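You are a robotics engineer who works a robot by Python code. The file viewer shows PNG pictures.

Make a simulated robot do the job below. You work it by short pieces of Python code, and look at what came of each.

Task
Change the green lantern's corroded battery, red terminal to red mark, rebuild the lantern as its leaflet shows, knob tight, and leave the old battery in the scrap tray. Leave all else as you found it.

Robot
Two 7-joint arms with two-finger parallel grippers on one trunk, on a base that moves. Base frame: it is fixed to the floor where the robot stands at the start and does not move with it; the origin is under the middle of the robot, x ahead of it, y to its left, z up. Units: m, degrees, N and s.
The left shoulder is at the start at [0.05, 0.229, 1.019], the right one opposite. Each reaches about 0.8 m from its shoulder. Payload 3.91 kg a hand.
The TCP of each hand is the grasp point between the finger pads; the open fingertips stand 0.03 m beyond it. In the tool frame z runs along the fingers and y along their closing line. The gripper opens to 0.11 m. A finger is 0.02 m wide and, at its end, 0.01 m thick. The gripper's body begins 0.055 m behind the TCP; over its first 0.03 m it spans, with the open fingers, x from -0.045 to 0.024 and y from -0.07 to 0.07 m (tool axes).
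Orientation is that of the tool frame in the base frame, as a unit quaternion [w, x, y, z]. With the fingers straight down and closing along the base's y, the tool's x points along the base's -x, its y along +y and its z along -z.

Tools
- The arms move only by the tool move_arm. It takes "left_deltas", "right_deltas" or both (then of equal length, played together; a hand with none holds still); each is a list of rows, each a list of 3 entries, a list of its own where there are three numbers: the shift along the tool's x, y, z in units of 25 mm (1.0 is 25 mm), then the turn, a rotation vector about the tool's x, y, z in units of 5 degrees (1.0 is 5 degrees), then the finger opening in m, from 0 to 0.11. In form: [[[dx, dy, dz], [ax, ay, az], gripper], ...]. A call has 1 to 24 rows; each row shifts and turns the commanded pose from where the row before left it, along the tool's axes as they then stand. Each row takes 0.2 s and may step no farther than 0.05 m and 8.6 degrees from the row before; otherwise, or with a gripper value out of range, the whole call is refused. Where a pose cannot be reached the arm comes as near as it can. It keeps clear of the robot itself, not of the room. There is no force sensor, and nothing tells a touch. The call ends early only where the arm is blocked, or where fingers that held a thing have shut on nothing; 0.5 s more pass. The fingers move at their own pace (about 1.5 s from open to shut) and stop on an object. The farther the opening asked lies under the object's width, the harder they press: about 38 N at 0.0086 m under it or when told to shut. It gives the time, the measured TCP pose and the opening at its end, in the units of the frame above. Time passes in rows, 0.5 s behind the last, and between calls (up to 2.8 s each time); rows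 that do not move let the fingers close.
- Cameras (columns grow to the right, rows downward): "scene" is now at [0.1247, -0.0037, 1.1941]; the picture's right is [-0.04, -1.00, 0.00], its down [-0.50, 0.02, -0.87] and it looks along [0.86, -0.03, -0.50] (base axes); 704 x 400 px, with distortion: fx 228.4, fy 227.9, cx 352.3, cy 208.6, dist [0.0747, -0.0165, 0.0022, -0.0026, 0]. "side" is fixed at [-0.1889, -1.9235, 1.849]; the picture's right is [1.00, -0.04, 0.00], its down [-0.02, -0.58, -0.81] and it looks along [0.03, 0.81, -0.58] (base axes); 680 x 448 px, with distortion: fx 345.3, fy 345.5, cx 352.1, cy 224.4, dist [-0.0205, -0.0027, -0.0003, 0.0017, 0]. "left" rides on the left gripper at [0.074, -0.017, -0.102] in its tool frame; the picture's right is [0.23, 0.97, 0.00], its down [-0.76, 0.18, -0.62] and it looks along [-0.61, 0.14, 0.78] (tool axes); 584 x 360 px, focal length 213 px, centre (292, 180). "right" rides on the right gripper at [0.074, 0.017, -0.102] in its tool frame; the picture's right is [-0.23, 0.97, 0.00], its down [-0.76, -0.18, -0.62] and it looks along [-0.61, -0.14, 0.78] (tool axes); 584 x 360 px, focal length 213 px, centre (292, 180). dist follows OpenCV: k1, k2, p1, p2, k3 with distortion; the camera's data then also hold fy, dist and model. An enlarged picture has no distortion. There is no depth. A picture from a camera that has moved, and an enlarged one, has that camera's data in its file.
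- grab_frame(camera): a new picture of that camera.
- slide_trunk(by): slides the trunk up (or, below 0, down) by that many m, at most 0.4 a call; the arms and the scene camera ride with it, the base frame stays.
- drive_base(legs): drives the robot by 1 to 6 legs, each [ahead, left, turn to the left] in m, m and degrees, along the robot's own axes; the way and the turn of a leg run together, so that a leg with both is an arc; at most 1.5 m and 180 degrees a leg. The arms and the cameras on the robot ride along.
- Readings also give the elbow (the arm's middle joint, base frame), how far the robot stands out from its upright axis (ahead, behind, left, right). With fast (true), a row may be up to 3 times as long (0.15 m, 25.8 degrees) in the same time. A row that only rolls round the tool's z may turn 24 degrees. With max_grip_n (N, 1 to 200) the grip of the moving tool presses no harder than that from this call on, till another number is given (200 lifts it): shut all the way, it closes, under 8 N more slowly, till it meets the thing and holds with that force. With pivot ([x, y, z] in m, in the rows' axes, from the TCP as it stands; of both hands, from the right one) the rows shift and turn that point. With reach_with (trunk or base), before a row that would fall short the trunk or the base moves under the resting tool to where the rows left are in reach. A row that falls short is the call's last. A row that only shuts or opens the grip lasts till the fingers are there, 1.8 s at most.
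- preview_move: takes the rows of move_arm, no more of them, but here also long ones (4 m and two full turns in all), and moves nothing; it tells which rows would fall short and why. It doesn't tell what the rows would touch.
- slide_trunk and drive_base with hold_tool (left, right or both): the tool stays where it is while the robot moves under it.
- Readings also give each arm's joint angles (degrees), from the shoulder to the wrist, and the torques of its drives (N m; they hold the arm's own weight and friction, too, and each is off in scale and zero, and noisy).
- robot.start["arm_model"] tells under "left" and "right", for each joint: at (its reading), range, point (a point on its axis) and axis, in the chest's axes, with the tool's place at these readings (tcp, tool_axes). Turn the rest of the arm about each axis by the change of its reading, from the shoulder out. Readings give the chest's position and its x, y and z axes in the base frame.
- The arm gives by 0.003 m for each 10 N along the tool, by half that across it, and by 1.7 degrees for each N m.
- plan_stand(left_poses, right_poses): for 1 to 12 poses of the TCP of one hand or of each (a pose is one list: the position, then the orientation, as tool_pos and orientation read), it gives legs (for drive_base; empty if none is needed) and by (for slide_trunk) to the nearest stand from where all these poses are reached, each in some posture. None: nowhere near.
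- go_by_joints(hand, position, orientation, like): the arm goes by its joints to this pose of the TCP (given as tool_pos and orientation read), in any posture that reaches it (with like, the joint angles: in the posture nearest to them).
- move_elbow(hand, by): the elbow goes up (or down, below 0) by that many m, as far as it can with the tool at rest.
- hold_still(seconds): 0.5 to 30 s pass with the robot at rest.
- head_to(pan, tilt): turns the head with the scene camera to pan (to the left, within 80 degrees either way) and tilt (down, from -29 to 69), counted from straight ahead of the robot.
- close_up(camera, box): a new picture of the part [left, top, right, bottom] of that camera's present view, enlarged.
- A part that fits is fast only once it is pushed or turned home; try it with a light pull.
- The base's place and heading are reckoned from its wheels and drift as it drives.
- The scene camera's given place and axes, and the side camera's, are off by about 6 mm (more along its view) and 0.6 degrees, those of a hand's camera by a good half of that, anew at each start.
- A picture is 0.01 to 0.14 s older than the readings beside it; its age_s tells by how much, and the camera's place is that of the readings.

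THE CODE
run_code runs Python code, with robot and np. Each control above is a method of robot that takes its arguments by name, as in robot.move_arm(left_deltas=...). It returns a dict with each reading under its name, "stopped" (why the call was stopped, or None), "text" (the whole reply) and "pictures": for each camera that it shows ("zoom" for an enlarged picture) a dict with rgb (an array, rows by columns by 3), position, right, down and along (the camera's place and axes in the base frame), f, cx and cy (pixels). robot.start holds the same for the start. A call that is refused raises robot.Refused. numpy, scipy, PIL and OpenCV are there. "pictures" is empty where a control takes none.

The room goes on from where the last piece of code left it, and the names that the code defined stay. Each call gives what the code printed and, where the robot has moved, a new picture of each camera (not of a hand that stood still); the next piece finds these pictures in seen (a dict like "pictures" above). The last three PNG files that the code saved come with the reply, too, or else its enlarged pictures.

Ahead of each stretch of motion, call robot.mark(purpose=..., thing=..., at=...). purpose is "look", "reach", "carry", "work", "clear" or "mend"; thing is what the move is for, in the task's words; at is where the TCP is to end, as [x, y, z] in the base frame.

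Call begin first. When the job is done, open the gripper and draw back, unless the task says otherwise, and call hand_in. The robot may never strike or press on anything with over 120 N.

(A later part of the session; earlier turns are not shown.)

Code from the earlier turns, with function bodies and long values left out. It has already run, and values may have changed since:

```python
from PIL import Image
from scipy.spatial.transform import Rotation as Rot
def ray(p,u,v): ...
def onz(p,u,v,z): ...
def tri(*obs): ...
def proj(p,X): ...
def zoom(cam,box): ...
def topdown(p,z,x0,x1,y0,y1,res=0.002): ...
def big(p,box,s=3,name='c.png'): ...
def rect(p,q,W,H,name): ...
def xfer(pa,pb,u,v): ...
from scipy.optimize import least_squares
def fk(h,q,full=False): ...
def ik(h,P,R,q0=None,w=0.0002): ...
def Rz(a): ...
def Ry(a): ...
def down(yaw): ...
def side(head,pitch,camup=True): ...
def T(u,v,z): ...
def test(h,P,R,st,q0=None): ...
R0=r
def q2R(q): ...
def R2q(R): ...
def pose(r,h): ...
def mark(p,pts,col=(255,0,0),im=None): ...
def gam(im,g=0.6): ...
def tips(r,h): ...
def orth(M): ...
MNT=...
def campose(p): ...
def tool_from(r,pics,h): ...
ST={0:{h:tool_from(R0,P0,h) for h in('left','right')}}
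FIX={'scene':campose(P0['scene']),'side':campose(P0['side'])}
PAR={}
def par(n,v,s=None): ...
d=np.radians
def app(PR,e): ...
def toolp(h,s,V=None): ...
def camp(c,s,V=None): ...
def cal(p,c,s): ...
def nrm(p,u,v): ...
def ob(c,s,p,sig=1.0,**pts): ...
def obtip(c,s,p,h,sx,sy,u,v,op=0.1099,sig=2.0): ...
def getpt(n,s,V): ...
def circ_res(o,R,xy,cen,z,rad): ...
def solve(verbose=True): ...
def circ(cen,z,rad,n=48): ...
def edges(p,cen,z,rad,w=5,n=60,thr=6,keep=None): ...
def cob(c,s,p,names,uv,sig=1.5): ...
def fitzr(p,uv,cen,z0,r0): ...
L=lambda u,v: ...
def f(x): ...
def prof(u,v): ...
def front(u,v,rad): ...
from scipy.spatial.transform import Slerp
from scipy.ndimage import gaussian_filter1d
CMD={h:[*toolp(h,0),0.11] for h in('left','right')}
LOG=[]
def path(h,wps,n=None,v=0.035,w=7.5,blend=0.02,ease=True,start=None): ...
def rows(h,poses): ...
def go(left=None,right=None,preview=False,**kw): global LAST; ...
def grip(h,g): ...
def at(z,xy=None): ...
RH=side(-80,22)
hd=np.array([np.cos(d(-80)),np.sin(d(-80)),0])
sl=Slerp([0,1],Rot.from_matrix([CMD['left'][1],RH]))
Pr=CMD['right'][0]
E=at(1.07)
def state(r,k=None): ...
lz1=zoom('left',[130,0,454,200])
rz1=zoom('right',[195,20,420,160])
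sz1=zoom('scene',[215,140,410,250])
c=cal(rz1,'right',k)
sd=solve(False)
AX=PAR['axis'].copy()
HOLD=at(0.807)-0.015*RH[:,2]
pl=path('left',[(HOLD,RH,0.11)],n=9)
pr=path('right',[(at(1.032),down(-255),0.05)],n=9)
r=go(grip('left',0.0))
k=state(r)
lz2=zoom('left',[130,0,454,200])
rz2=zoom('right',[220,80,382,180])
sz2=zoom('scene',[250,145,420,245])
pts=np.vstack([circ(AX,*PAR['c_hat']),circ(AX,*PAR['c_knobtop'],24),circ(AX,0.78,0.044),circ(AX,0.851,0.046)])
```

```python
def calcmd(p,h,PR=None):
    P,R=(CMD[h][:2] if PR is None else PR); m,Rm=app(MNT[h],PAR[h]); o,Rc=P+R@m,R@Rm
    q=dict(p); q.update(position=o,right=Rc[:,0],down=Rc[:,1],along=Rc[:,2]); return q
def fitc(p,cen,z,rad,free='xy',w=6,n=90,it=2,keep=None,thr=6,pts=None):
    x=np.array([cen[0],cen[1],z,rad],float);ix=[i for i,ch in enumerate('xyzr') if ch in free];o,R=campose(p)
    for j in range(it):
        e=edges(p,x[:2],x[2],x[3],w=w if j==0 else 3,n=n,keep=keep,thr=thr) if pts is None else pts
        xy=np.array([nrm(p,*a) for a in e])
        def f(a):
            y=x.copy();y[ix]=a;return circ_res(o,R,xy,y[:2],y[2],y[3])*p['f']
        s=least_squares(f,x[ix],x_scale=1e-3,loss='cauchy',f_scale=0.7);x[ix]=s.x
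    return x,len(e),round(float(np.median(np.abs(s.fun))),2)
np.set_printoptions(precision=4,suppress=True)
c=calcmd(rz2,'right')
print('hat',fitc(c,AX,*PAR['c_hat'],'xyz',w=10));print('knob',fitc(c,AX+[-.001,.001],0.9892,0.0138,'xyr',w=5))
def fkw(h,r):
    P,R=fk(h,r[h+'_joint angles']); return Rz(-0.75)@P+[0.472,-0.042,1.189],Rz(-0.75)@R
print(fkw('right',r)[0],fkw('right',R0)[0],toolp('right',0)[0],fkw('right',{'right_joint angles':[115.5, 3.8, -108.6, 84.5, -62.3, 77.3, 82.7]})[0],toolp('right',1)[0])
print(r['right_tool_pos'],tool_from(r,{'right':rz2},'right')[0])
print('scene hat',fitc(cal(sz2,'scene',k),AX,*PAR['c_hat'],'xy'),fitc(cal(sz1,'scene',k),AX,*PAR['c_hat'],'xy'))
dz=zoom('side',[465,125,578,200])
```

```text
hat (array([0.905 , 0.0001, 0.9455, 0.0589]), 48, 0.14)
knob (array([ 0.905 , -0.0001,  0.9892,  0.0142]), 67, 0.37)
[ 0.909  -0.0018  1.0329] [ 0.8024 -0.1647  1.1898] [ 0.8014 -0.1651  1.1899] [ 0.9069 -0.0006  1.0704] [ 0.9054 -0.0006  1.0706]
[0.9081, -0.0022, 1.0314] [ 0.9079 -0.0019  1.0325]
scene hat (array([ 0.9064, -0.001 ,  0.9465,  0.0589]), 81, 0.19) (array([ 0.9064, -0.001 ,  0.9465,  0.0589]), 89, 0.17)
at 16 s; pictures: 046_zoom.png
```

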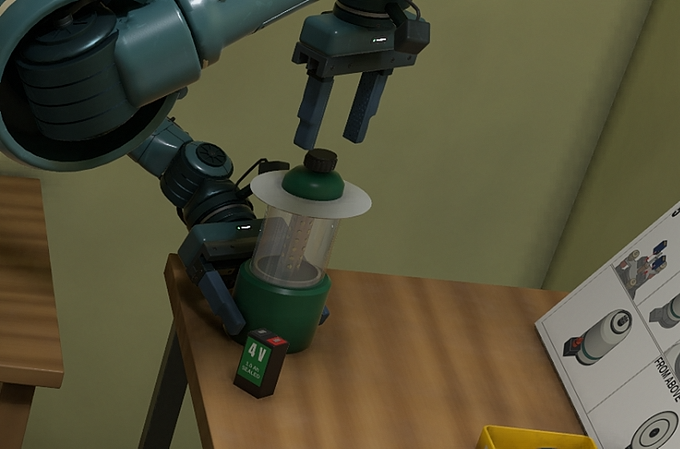

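```python
KX=np.array([0.9055,-0.0002])
robot.mark(purpose='reach',thing='knob',at=at(1.006).tolist())
r=go(right=path('right',[(at(1.006,KX),down(-265),0.045)],n=4))
rz3=zoom('right',[220,80,382,180]);c=calcmd(rz3,'right')
f3=fitc(c,KX,0.9892,0.0141,'xyz',w=8);print(f3,fitc(c,KX,0.9892,0.0141,'xyr',w=8),fkw('right',r)[0])
r=go(right=grip('right',0.0))
rz4=zoom('right',[190,40,410,176]);dz4=zoom('side',[465,125,578,200]);sz4=zoom('scene',[275,155,392,221]);lz4=zoom('left',[130,0,454,200])
print(fkw('right',r)[0],fitc(calcmd(rz4,'right'),KX,*PAR['c_hat'],'xyz',w=10))
Image.fromarray(gam(rz4['rgb'])).save('f.png');Image.fromarray(gam(dz4['rgb'])).save('f2.png')
```

```text
t 17.1 rows 4 stopped None chest z 1.1882
  right [ 0.9071 -0.0015  1.0062] err mm [ 1.6 -1.3  0.2] deg [0.   0.   0.27] open 0.044 
    q [117.2, -1.0, -122.0, 86.1, -56.9, 63.6, 155.2] tq [17.33, 1.72, 4.72, -1.44, -0.08, 0.02, -0.04]
(array([ 0.9056, -0.0021,  0.9916,  0.0141]), 83, 0.52) (array([ 0.9059, -0.0007,  0.9892,  0.0144]), 83, 0.52) [ 0.9068 -0.0012  1.0071]
t 17.9 rows 1 stopped None chest z 1.1882
  right [ 0.9075 -0.0015  1.0064] err mm [ 2.  -1.3  0.4] deg [0.   0.   0.27] open 0.028 
    q [117.2, -0.9, -122.0, 86.1, -56.9, 63.6, 155.2] tq [16.48, 1.33, 4.92, -1.54, 0.04, 0.17, 0.0]
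[ 0.9073 -0.0016  1.0073] (array([0.9054, 0.0001, 0.9448, 0.0589]), 58, 0.15)
at 18 s; pictures: scene, right, side, f.png, f2.png
```

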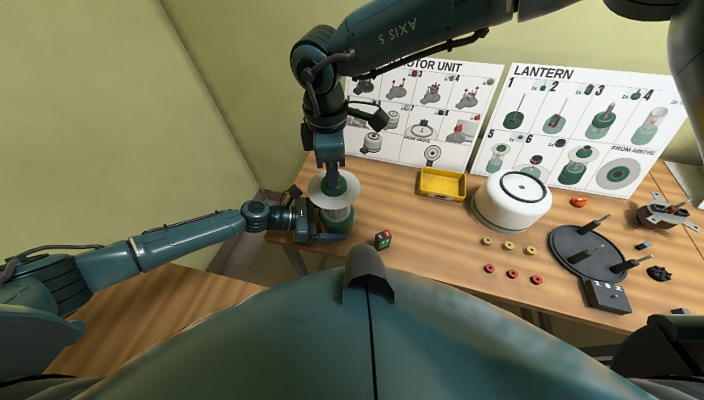

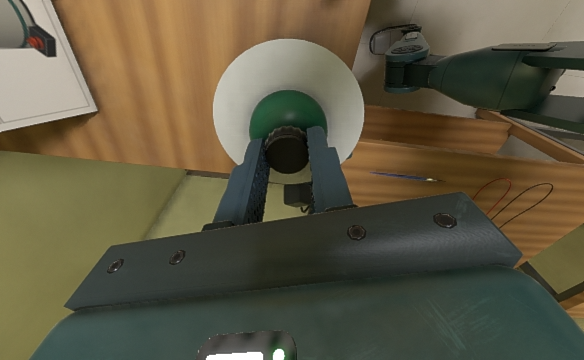

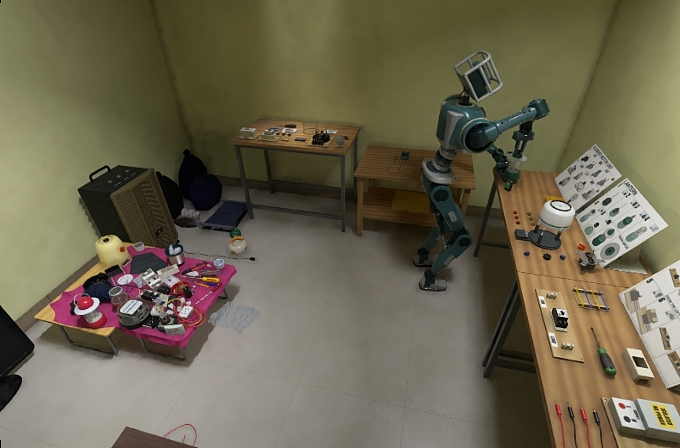

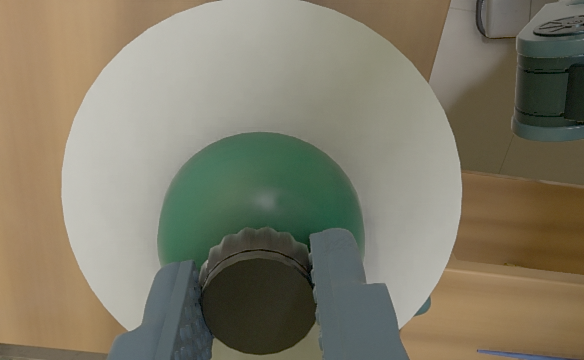

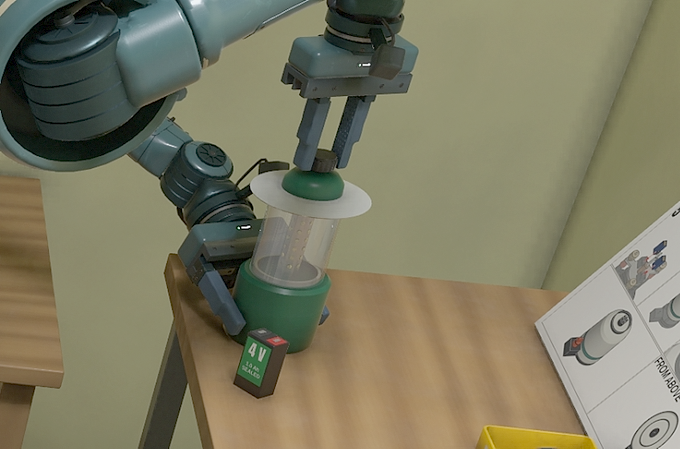

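```python
def roll(y0,y1,step=18,g=None,first=(0.4,0.7)):
    P,R,g0=CMD['right'];n=int(np.ceil(abs(y1-y0)/step+len(first)-sum(first)+0.5));w=np.ones(n);w[:len(first)]=first;w[-1]=0.5
    return [[P.copy(),down(y0+(y1-y0)*s),g0 if g is None else g] for s in np.cumsum(w)/w.sum()]
def knobshots(r,name='f'):
    a=zoom('right',[190,30,410,176]);b=zoom('side',[465,125,578,200]);c=zoom('scene',[275,155,392,221])
    print('fk',fkw('right',r)[0],'hat in cmd frame',fitc(calcmd(a,'right'),KX,*PAR['c_hat'],'xyz',w=12))
    return a,b,c
def crop(p,box,s,g=0.55):
    im=Image.fromarray(gam(p['rgb'],g)).crop(box); return np.array(im.resize((int(im.width*s),int(im.height*s)),Image.LANCZOS))
robot.mark(purpose='work',thing='knob',at=at(1.006).tolist())
r=go(right=roll(-265,50))
a5,b5,c5=knobshots(r);lz5=zoom('left',[130,0,454,200])
Image.fromarray(np.vstack([np.hstack([crop(p,(270,125,370,205),6) for p in(dz4,b5)]),np.hstack([crop(p,(250,70,450,230),3) for p in(sz4,c5)])])).save('f.png')
Image.fromarray(np.hstack([gam(a5['rgb']),gam(lz5['rgb'])])).save('f2.png')
```

```text
t 22.1 rows 19 stopped None chest z 1.1873
  right [0.9065 0.0007 1.0074] err mm [1.  0.9 1.4] deg [-0.01 -0.26  0.16] open 0.0279 
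    q [97.6, 5.9, -97.4, 85.9, -82.2, 84.0, -151.8] tq [15.03, -1.07, 5.76, -0.15, -0.01, -0.53, -0.03]
fk [0.9075 0.0006 1.0089] hat in cmd frame (array([ 0.9055, -0.    ,  0.9441,  0.0589]), 64, 0.19)
at 22 s; pictures: scene, right, side, f.png, f2.png
```

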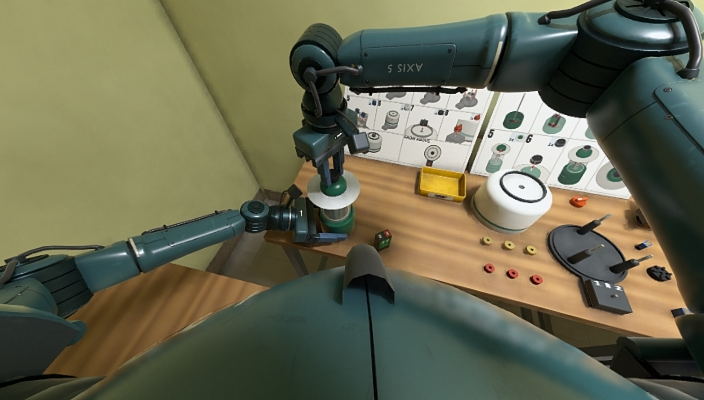

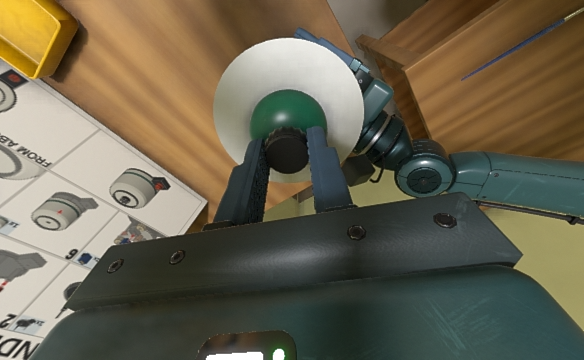

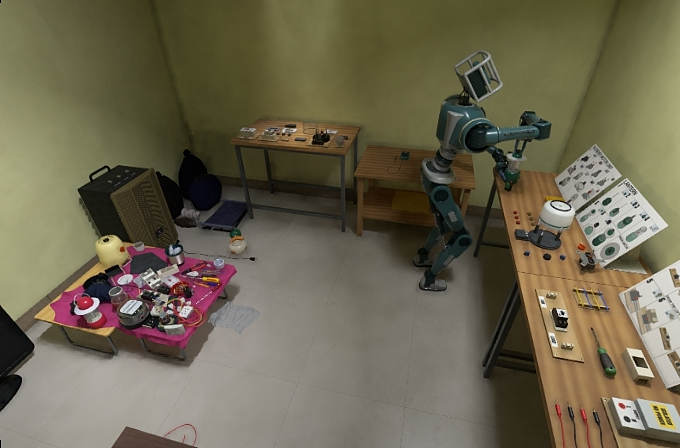

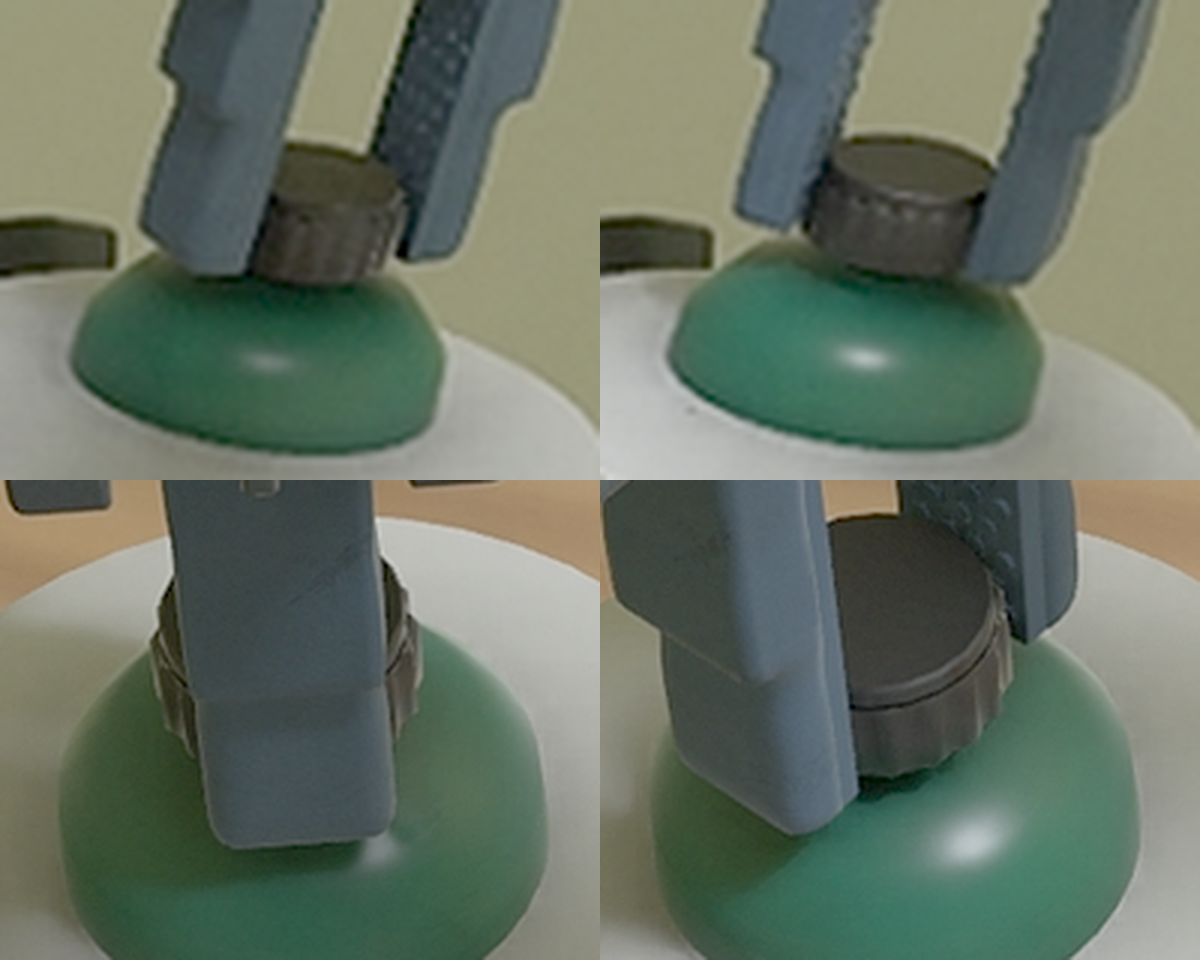

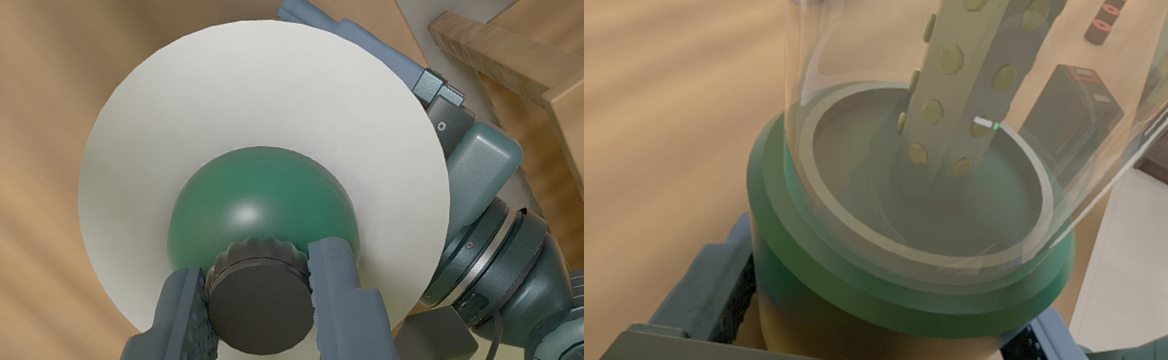

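```python
r=go(right=path('right',[(at(1.011,KX),None,None)],n=2))
a6,b6,c6=knobshots(r)
Image.fromarray(np.vstack([np.hstack([crop(p,(270,125,370,205),6) for p in(b5,b6)]),np.hstack([crop(p,(250,70,450,230),3) for p in(c5,c6)])])).save('f.png')
print(r['left_joint torques'],r['left_tool_pos'])
```

```text
t 22.7 rows 2 stopped None chest z 1.1871
  right [0.9056 0.0007 1.0091] err mm [ 0.1  0.9 -1.9] deg [-0.16 -0.2   0.16] open 0.0279 
    q [97.7, 5.9, -97.4, 86.0, -82.1, 84.1, -151.6] tq [20.53, -0.02, 7.98, -0.63, 0.13, -0.12, 0.05]
fk [0.9069 0.0004 1.0095] hat in cmd frame (array([ 0.9055, -0.    ,  0.9491,  0.0589]), 65, 0.2)
[10.14, 1.91, 3.39, 2.91, 0.54, -0.1, -0.07] [0.905, 0.0105, 0.8129]
at 23 s; pictures: scene, side, f.png
```

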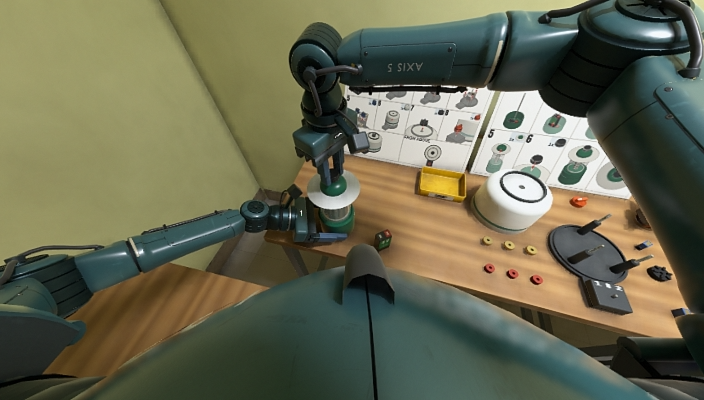

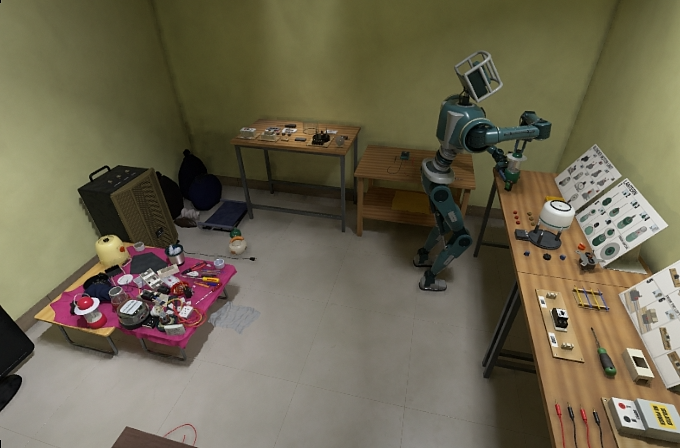

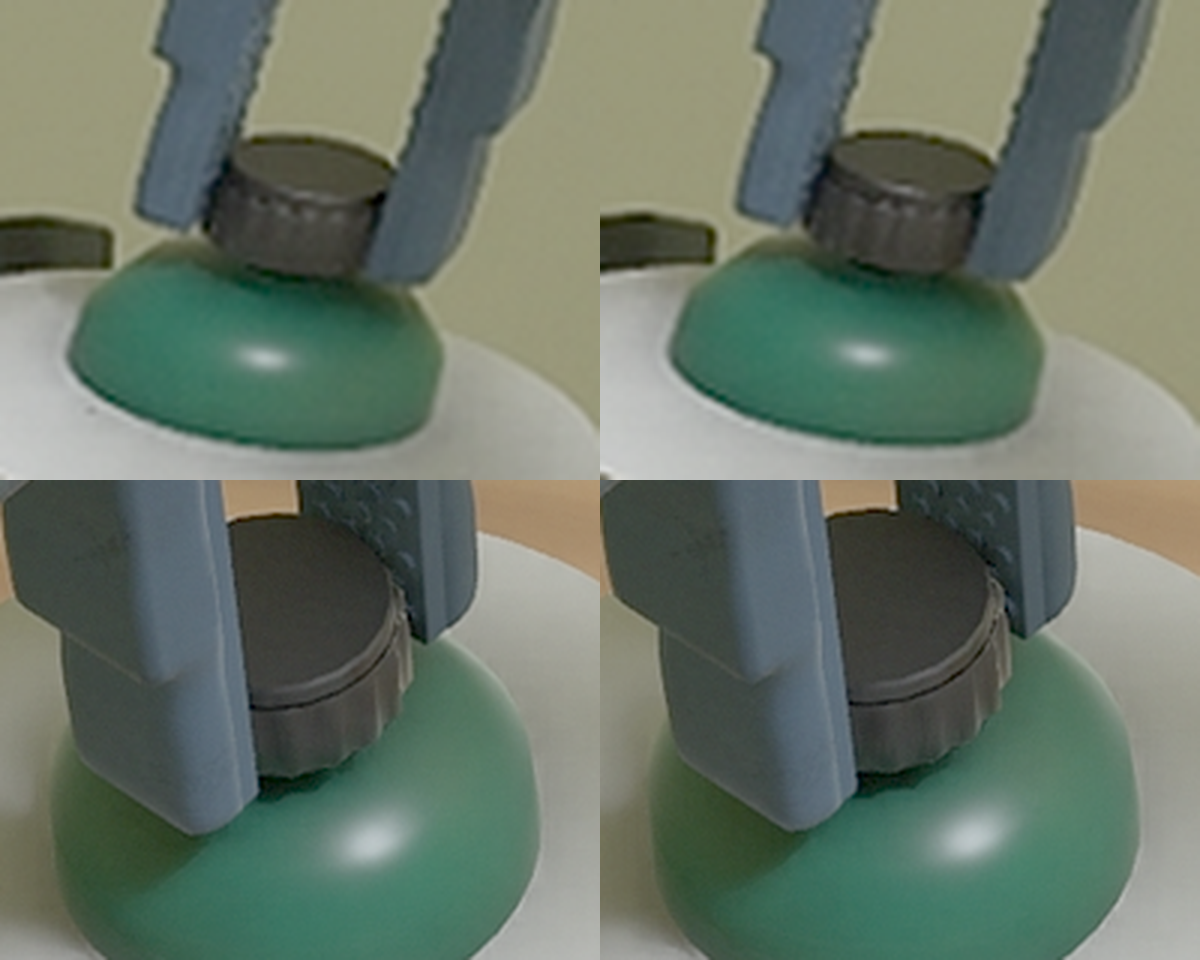

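```python
def stroke(zg,y0=-265,y1=55,ycur=50):
    CM=CMD['right']
    ps=[[at(zg,KX),CM[1],0.0],[at(zg,KX),CM[1],0.044]]
    ps+=[[at(zg,KX),R,0.044] for _,R,_ in roll(ycur,y0,23.5,first=(0.6,))]
    ps+=[[at(zg,KX),down(y0),0.044],[at(zg,KX),down(y0),0.0]]
    r=go(right=ps); s0=knobshots(r)
    ps=roll(y0,y1,21,first=(0.5,))+[[at(zg+0.005,KX),down(y1),0.0]]
    r=go(right=ps); s1=knobshots(r)
    return r,s0,s1
r,s0,s1=stroke(1.007)
Image.fromarray(np.vstack([np.hstack([crop(p,(270,125,370,205),6) for p in(b6,s1[1])]),np.hstack([crop(p,(250,70,450,230),3) for p in(c6,s1[2])])])).save('f.png')
```

```text
t 27.6 rows 19 stopped None chest z 1.1888
  right [0.906  0.0006 1.0085] err mm [0.5 0.8 1.5] deg [-0.23 -0.25 -0.06] open 0.0279 
    q [117.2, -1.3, -121.9, 86.0, -57.2, 63.6, 155.8] tq [16.69, 0.84, 4.81, -1.11, 0.13, 0.11, -0.03]
fk [0.9068 0.0006 1.0071] hat in cmd frame (array([ 0.9054, -0.0009,  0.9455,  0.0589]), 65, 0.18)
t 31.4 rows 18 stopped None chest z 1.1889
  right [ 0.9066 -0.0005  1.0076] err mm [ 1.1 -0.3 -4.4] deg [ 0.21 -0.15  0.28] open 0.0279 
    q [97.4, 6.2, -97.1, 86.2, -82.3, 84.0, -156.9] tq [21.15, 0.03, 7.98, 0.02, 0.05, 0.2, 0.09]
fk [0.9069 0.0001 1.0092] hat in cmd frame (array([ 0.9049, -0.001 ,  0.9496,  0.0589]), 65, 0.16)
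at 31 s; pictures: scene, right, side, f.png
```

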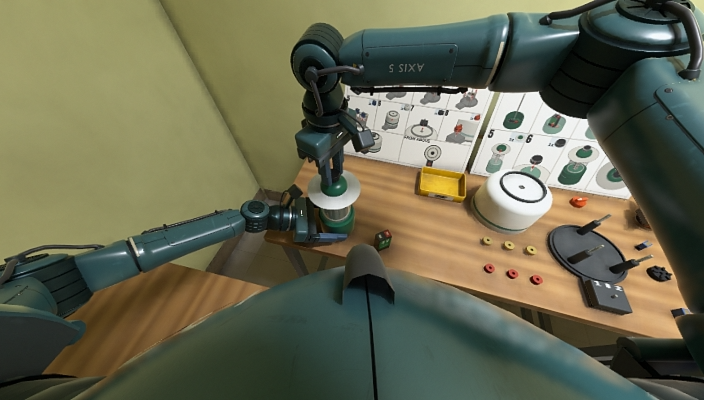

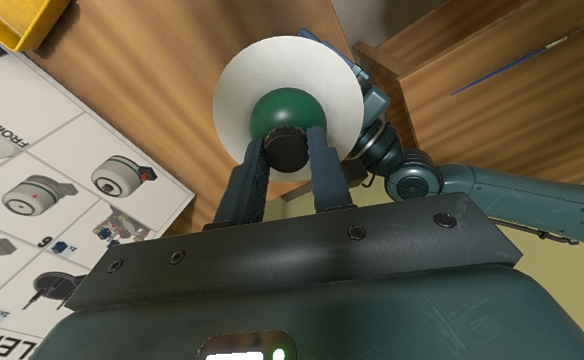

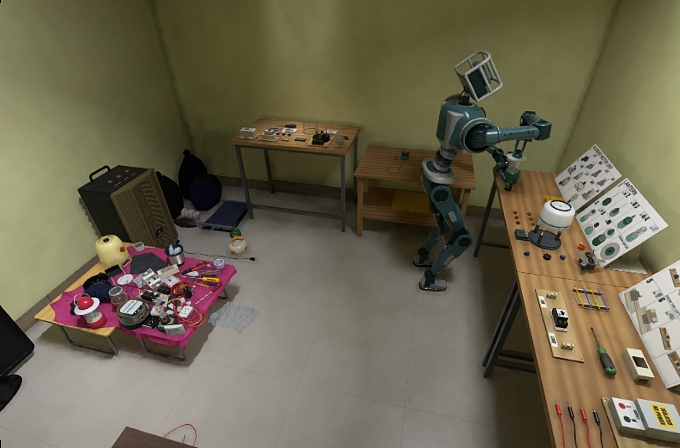

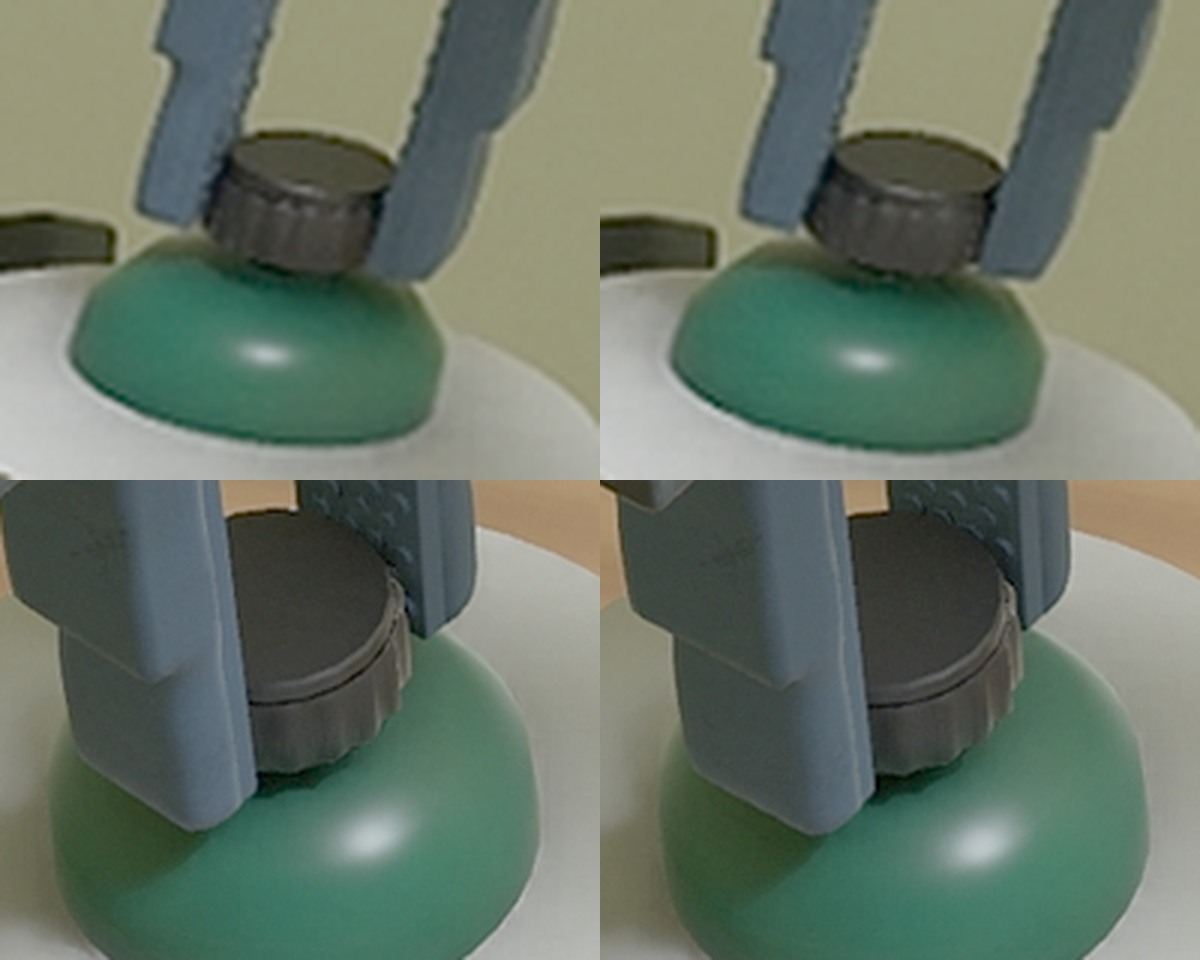

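```python
def gap(p,show=False):
    c=calcmd(p,'right',(at(1.007,KX),down(0)))
    h=fitc(c,KX,0.9445,0.0589,'xyz',w=14,it=3)[0]
    # knob top: far half of its rim (silhouette)
    v0=proj(c,at(0.989,KX))[0]
    kk=fitc(c,h[:2],0.989,0.0142,'z',w=8,it=3,keep=lambda u,v:v>v0[1]+0.5*abs(u-v0[0])+15)
    return h,kk,round((kk[0][2]-h[2])*1000,2)
for p in(rz4,a5,a6,s0[0],s1[0]): print(gap(p))
Image.fromarray(np.hstack([crop(p,(180,200,350,360),2.6) for p in(a5,s0[0],s1[0])])).save('f.png')
```

```text
(array([ 0.9058, -0.0001,  0.946 ,  0.0589]), (array([ 0.9058, -0.0001,  0.9894,  0.0142]), 23, 0.29), np.float64(43.48))
(array([ 0.9056, -0.0001,  0.9452,  0.0589]), (array([ 0.9056, -0.0001,  0.9897,  0.0142]), 22, 0.11), np.float64(44.51))
(array([ 0.9056, -0.0001,  0.9452,  0.0589]), (array([ 0.9056, -0.0001,  0.9896,  0.0142]), 22, 0.12), np.float64(44.49))
(array([0.9047, 0.    , 0.9457, 0.0589]), (array([0.9047, 0.    , 0.9898, 0.0142]), 21, 0.27), np.float64(44.09))
(array([ 0.9044, -0.0001,  0.9447,  0.0589]), (array([ 0.9044, -0.0001,  0.9902,  0.0142]), 21, 0.13), np.float64(45.45))
at 31 s; pictures: f.png
```

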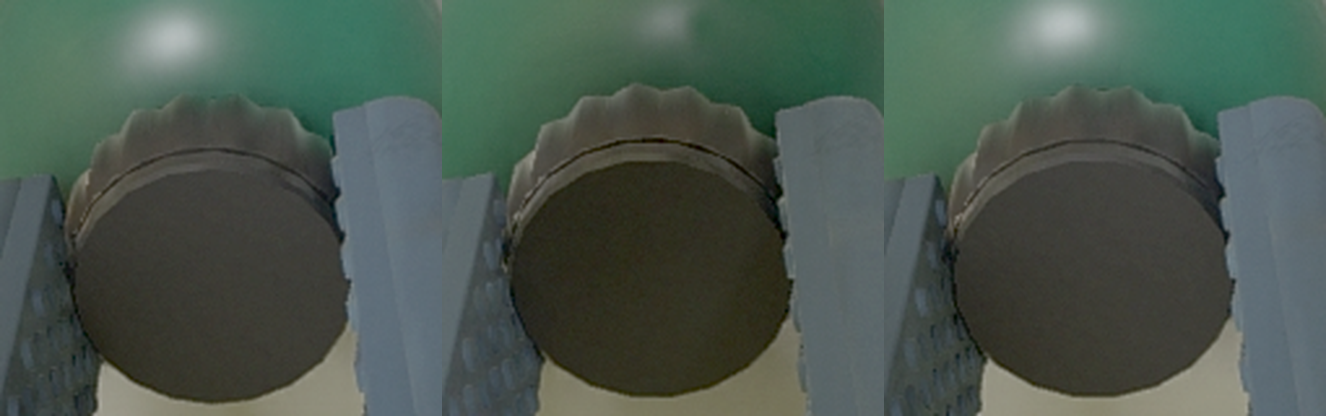

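```python
KX=np.array([0.9055,-0.0009])
prev=s1
r,s0,s1=stroke(1.0075,ycur=55)
print(gap(s0[0]),gap(s1[0]),sep='\n')
Image.fromarray(np.vstack([np.hstack([crop(p,(270,125,370,205),6) for p in(prev[1],s1[1])]),np.hstack([crop(p,(250,70,450,230),3) for p in(prev[2],s1[2])])])).save('f.png')
```

```text
t 36.1 rows 19 stopped None chest z 1.1892
  right [ 0.9058 -0.0002  1.0058] err mm [ 0.3  0.7 -1.7] deg [ 0.17 -0.15  0.19] open 0.0283 
    q [116.3, -0.4, -120.9, 86.3, -58.5, 64.1, 156.1] tq [16.47, 1.4, 5.07, -1.14, 0.1, -0.02, 0.04]
fk [ 0.9069 -0.0007  1.0065] hat in cmd frame (array([ 0.9053, -0.0009,  0.9472,  0.0589]), 64, 0.2)
t 40.1 rows 18 stopped None chest z 1.1896
  right [ 0.9052 -0.0011  1.0093] err mm [-0.3 -0.2 -3.2] deg [-0.1  -0.31  0.03] open 0.0283 
    q [97.1, 6.3, -96.7, 86.6, -83.0, 84.6, -156.3] tq [22.35, 0.54, 9.05, -0.08, 0.32, 0.45, -0.02]
fk [ 0.906  -0.001   1.0092] hat in cmd frame (array([ 0.9054, -0.0007,  0.9513,  0.0589]), 64, 0.22)
(array([ 0.9055, -0.0006,  0.9468,  0.0589]), (array([ 0.9055, -0.0006,  0.9921,  0.0142]), 12, 0.31), np.float64(45.25))
(array([ 0.9056, -0.0007,  0.9459,  0.0589]), (array([ 0.9056, -0.0007,  0.992 ,  0.0142]), 12, 0.41), np.float64(46.05))
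at 40 s; pictures: scene, side, f.png
```

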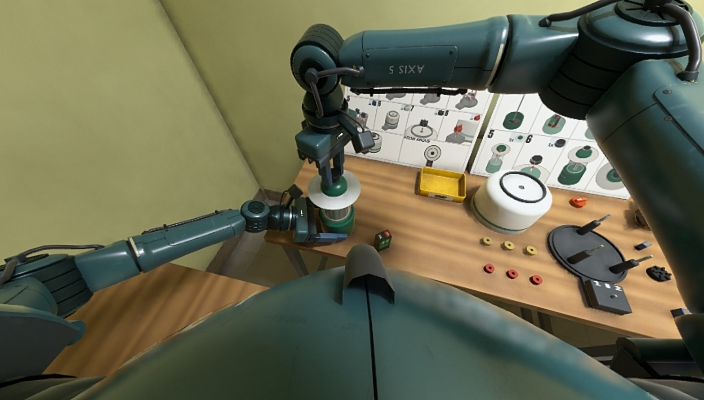

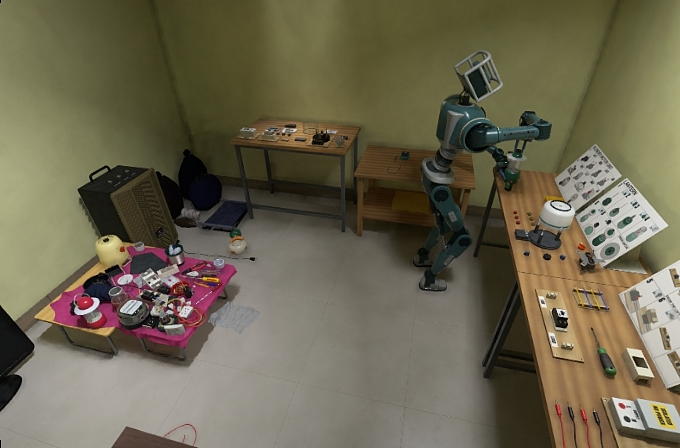

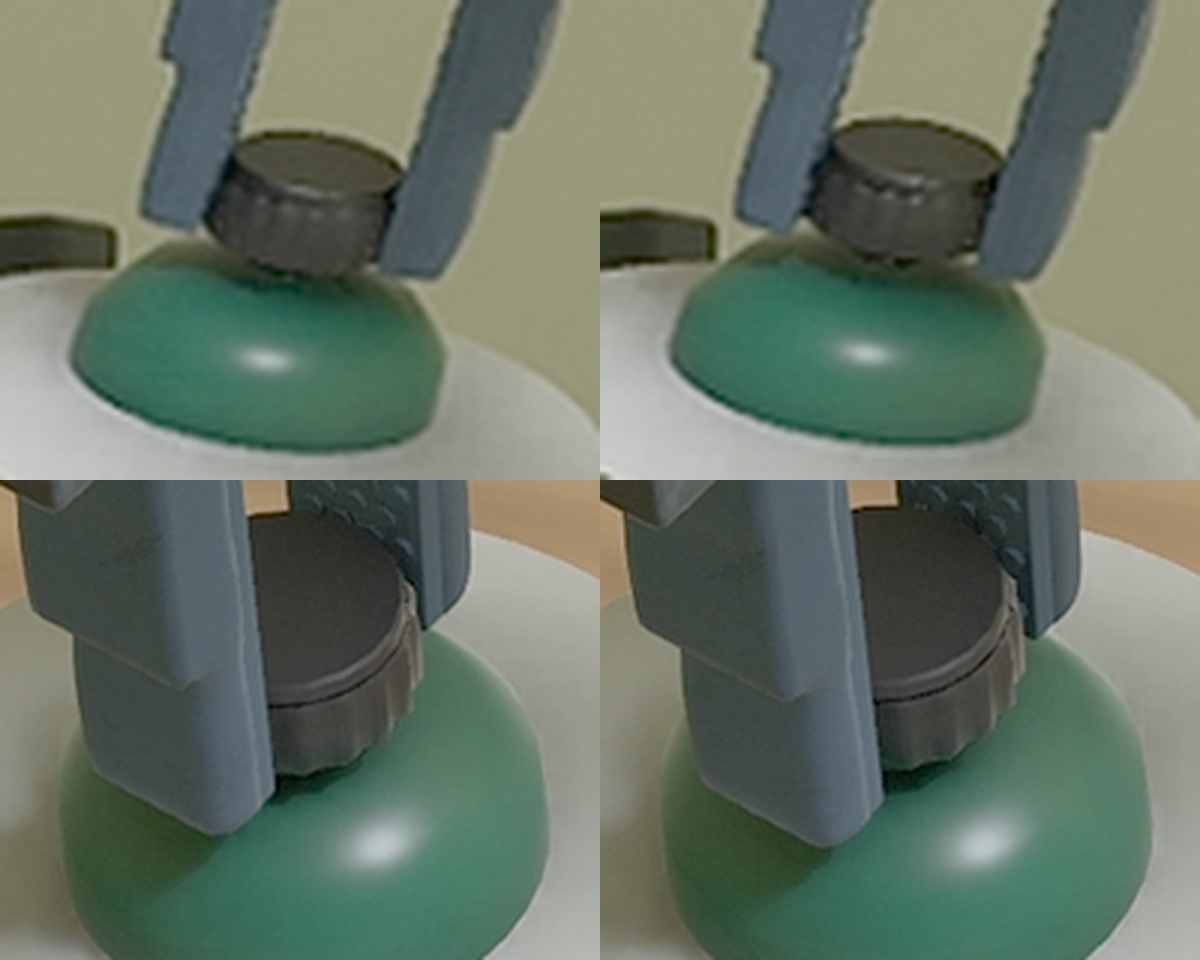

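```python
prev=s1
r,s0,s1=stroke(1.0095,ycur=55)
print(gap(s0[0]),gap(s1[0]),sep='\n')
Image.fromarray(np.vstack([np.hstack([crop(p,(270,125,370,205),6) for p in(prev[1],s1[1])]),np.hstack([crop(p,(250,70,450,230),3) for p in(prev[2],s1[2])])])).save('f.png')
```

```text
t 44.9 rows 19 stopped None chest z 1.1902
  right [ 0.9064 -0.0002  1.0086] err mm [ 0.9  0.7 -0.9] deg [ 0.    0.   -0.22] open 0.0285 
    q [116.7, -0.7, -121.3, 85.9, -57.6, 64.1, 155.8] tq [17.14, 1.67, 4.83, -2.05, -0.2, -0.14, -0.01]
fk [ 0.9077 -0.0005  1.0079] hat in cmd frame (array([ 0.9053, -0.001 ,  0.9467,  0.0589]), 65, 0.15)
t 48.9 rows 18 stopped None chest z 1.1899
  right [ 0.9059 -0.0028  1.0107] err mm [ 0.4 -1.9 -3.8] deg [ 0.05 -0.1   0.03] open 0.0285 
    q [97.5, 6.4, -96.9, 86.3, -82.2, 84.4, -156.8] tq [22.65, 0.77, 8.92, -0.31, -0.05, 0.46, 0.07]
fk [ 0.907  -0.0015  1.011 ] hat in cmd frame (array([ 0.9053, -0.0009,  0.9509,  0.0589]), 65, 0.16)
(array([ 0.9054, -0.0007,  0.9444,  0.0589]), (array([ 0.9054, -0.0007,  0.9905,  0.0142]), 21, 0.24), np.float64(46.08))
(array([ 0.9054, -0.0007,  0.9435,  0.0589]), (array([ 0.9054, -0.0007,  0.9904,  0.0142]), 21, 0.21), np.float64(46.95))
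at 49 s; pictures: scene, side, f.png
```

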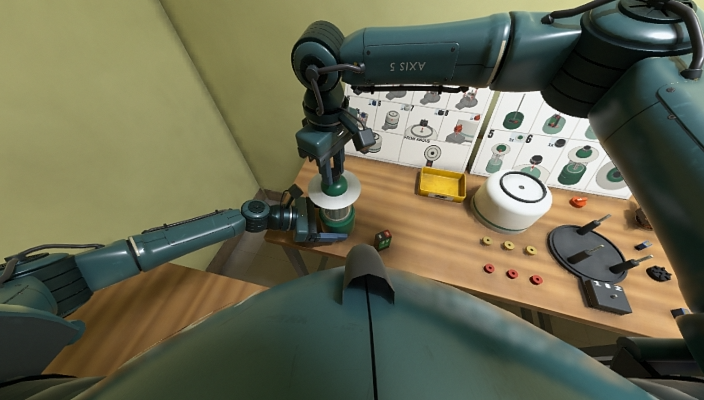

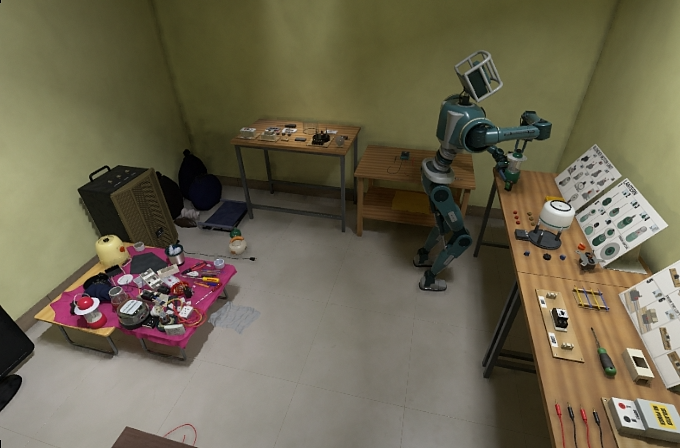

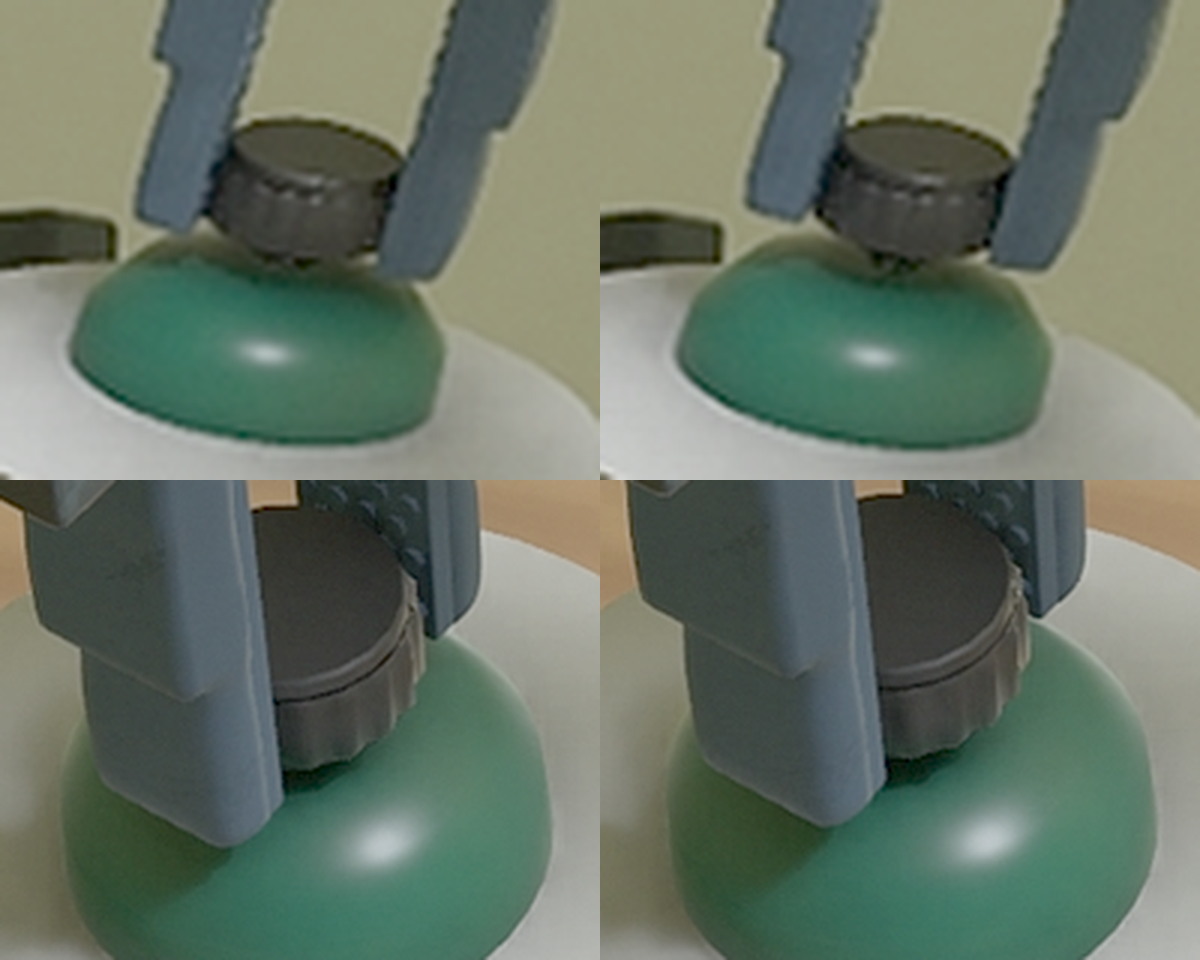

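```python
prev=s1
KX=np.array([0.9053,-0.0004])
r,s0,s1=stroke(1.0105,ycur=55)
print(gap(s0[0]),gap(s1[0]),sep='\n')
for s in (s0,s1): print('scene hat',fitc(cal(s[2],'scene',0),AX,*PAR['c_hat'],'xy'))
Image.fromarray(np.vstack([np.hstack([crop(p,(270,125,370,205),6) for p in(prev[1],s1[1])]),np.hstack([crop(p,(250,70,450,230),3) for p in(prev[2],s1[2])])])).save('f.png')
```

```text
t 53.7 rows 19 stopped None chest z 1.1885
  right [ 0.9042 -0.0008  1.0099] err mm [-1.1 -0.4 -0.6] deg [0.16 0.01 0.03] open 0.0286 
    q [116.5, -0.2, -120.4, 86.3, -58.6, 64.7, 156.4] tq [16.15, 1.35, 5.07, -1.14, 0.13, 0.13, -0.03]
fk [ 0.907  -0.0007  1.0104] hat in cmd frame (array([ 0.9051, -0.0004,  0.947 ,  0.0589]), 65, 0.14)
t 57.7 rows 18 stopped None chest z 1.1885
  right [ 0.9064 -0.0004  1.0152] err mm [ 1.1  0.  -0.3] deg [ 0.15 -0.05 -0.08] open 0.0286 
    q [97.1, 6.5, -95.5, 86.2, -82.6, 85.6, -156.6] tq [17.89, 0.33, 6.45, -0.05, 0.15, -0.01, -0.05]
fk [ 0.9069 -0.001   1.0161] hat in cmd frame (array([ 0.906 , -0.0004,  0.9461,  0.0589]), 65, 0.18)
(array([ 0.9052, -0.0002,  0.9437,  0.0589]), (array([ 0.9052, -0.0002,  0.9907,  0.0142]), 21, 0.3), np.float64(47.02))
(array([ 0.9056, -0.001 ,  0.9377,  0.0589]), (array([ 0.9056, -0.001 ,  0.9902,  0.0142]), 17, 0.65), np.float64(52.53))
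scene hat (array([ 0.9062, -0.0007,  0.9465,  0.0589]), 83, 0.31)
scene hat (array([ 0.9063, -0.0008,  0.9465,  0.0589]), 76, 0.25)
at 58 s; pictures: scene, right, side, f.png
```

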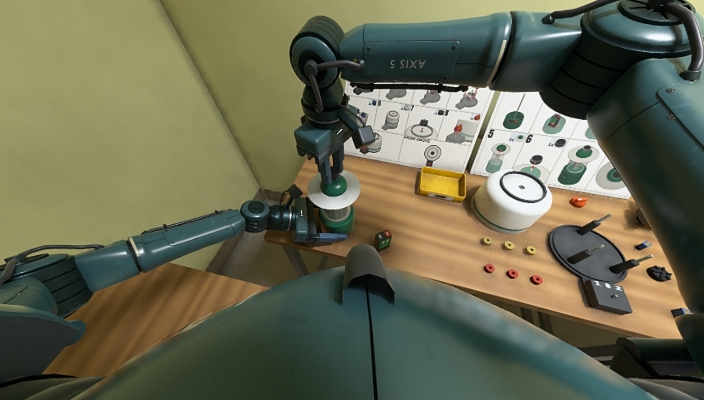

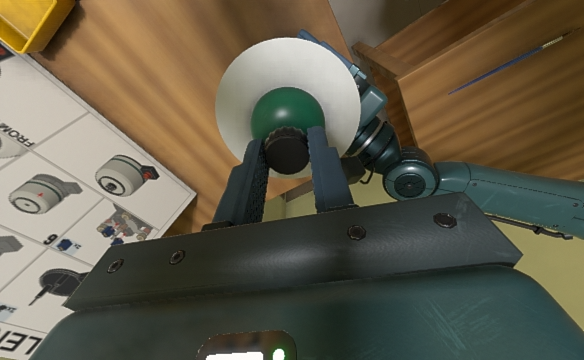

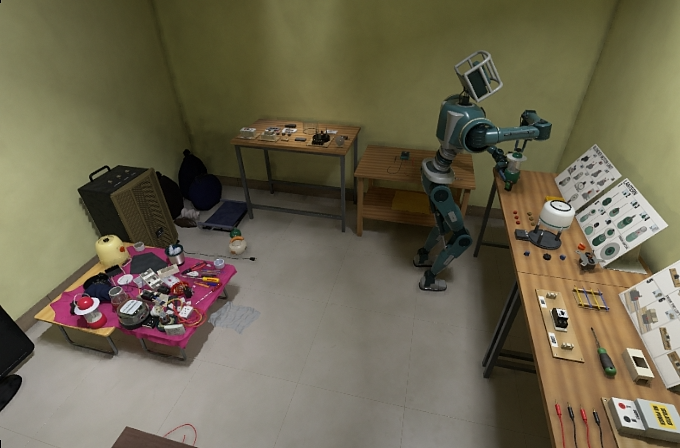

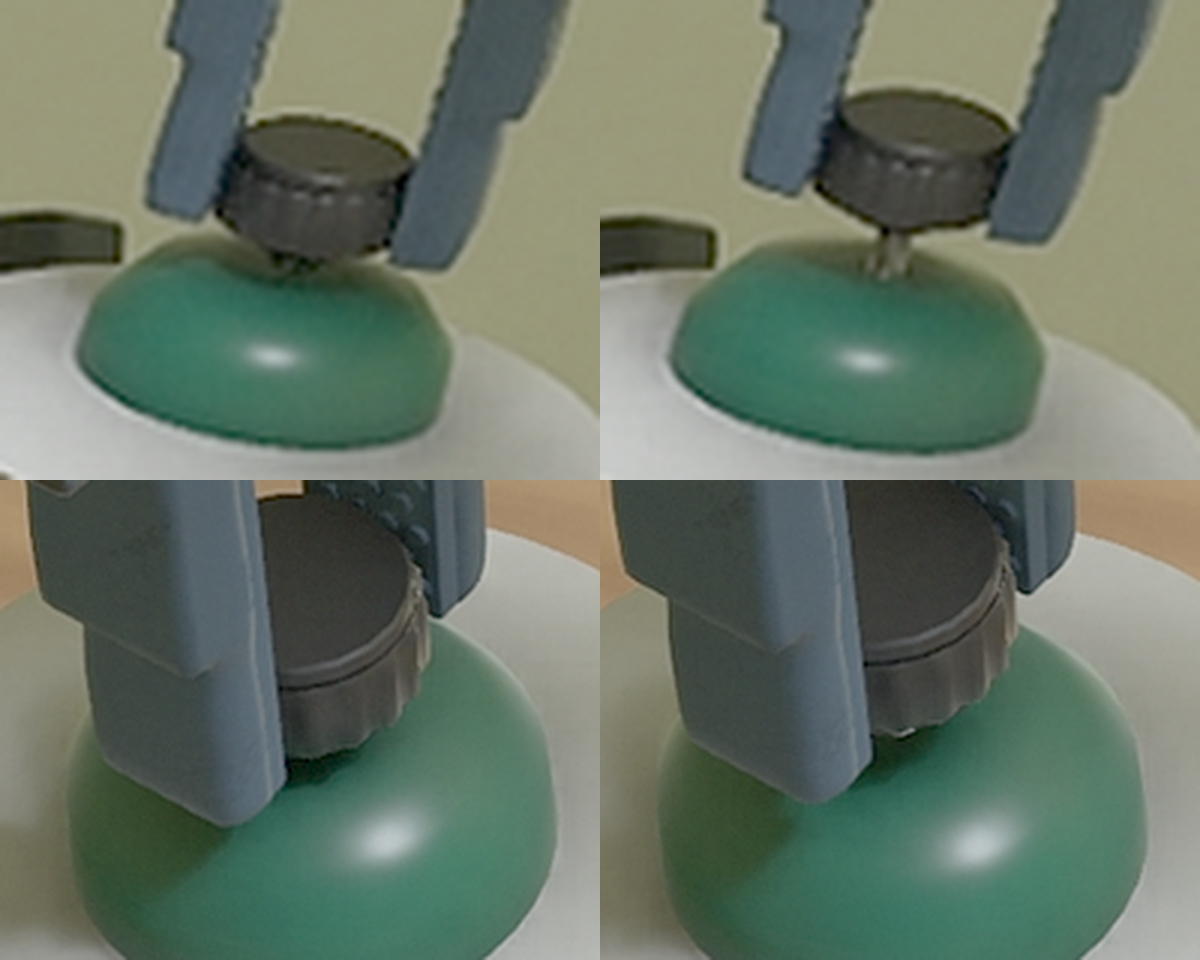

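```python
PK=np.array([0.86,-0.26]);PH=np.array([0.945,-0.16]);PG=np.array([1.07,-0.135]);PC=np.array([1.055,-0.015])
stc=(0.472,-0.042,-0.75,1.189)
for n,P,y in(('g',at(0.86,PG),-40),('c',at(0.885,PC),-40),('c',at(1.1,PC),-40),('c',at(0.885,PC),-70)): print(n,test('right',P,down(y),stc,[95,6,-95,86,-82,85,-60]))
robot.mark(purpose='carry',thing='knob',at=at(0.812,PK).tolist())
ps=path('right',[(at(1.045,KX),None,None,0.015),(at(1.04,KX+[-0.01,-0.10]),down(35),None),(at(0.88,PK),down(0),None,0.04),(at(0.8125,PK),None,None,0.02)],blend=0.02)
for p in ps[:8]: print(p[0])
r=go(right=ps)
k=state(r)
dz=zoom('side',[475,150,588,225]);sz=zoom('scene',[280,155,397,221]);sk=zoom('scene',[390,205,507,271])
print(fkw('right',r)[0])
Image.fromarray(crop(dz,(0,0,680,449),1.8)).save('f.png');Image.fromarray(np.vstack([gam(sz['rgb']),gam(sk['rgb'])])).save('f2.png')
```

```text
g ([78, 6, -97, 42, -91, 76, -104], np.float64(0.0), np.float64(0.0), 'elb', array([ 0.35, -0.24, -0.06]))
c ([79, -14, -95, 24, -93, 79, -102], np.float64(0.0), np.float64(0.0), 'elb', array([ 0.34, -0.13, -0.06]))
c ([103, -13, -98, 27, -74, 96, -101], np.float64(0.0), np.float64(0.0), 'elb', array([ 0.34, -0.14,  0.06]))
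c ([79, -14, -95, 24, -93, 79, -72], np.float64(0.0), np.float64(0.0), 'elb', array([ 0.34, -0.13, -0.06]))
[ 0.9053 -0.0005  1.0245]
[ 0.905  -0.0036  1.038 ]
[ 0.903  -0.0238  1.0432]
[ 0.8996 -0.0572  1.0421]
[ 0.8958 -0.091   1.0371]
[ 0.8906 -0.1212  1.0183]
[ 0.8845 -0.1491  0.9911]
[ 0.8784 -0.1769  0.9633]
t 61.0 rows 15 stopped None chest z 1.1881
  right [ 0.8595 -0.259   0.8133] err mm [-0.5  1.   0.8] deg [-0.23  0.   -0.11] open 0.0286 
    q [80.1, 47.9, -113.4, 108.7, -107.9, 63.8, -114.1] tq [13.59, 0.78, 4.73, 1.42, -0.13, 0.01, 0.0]
[ 0.8605 -0.2585  0.8143]
at 61 s; pictures: scene, right, side, f.png, f2.png
```

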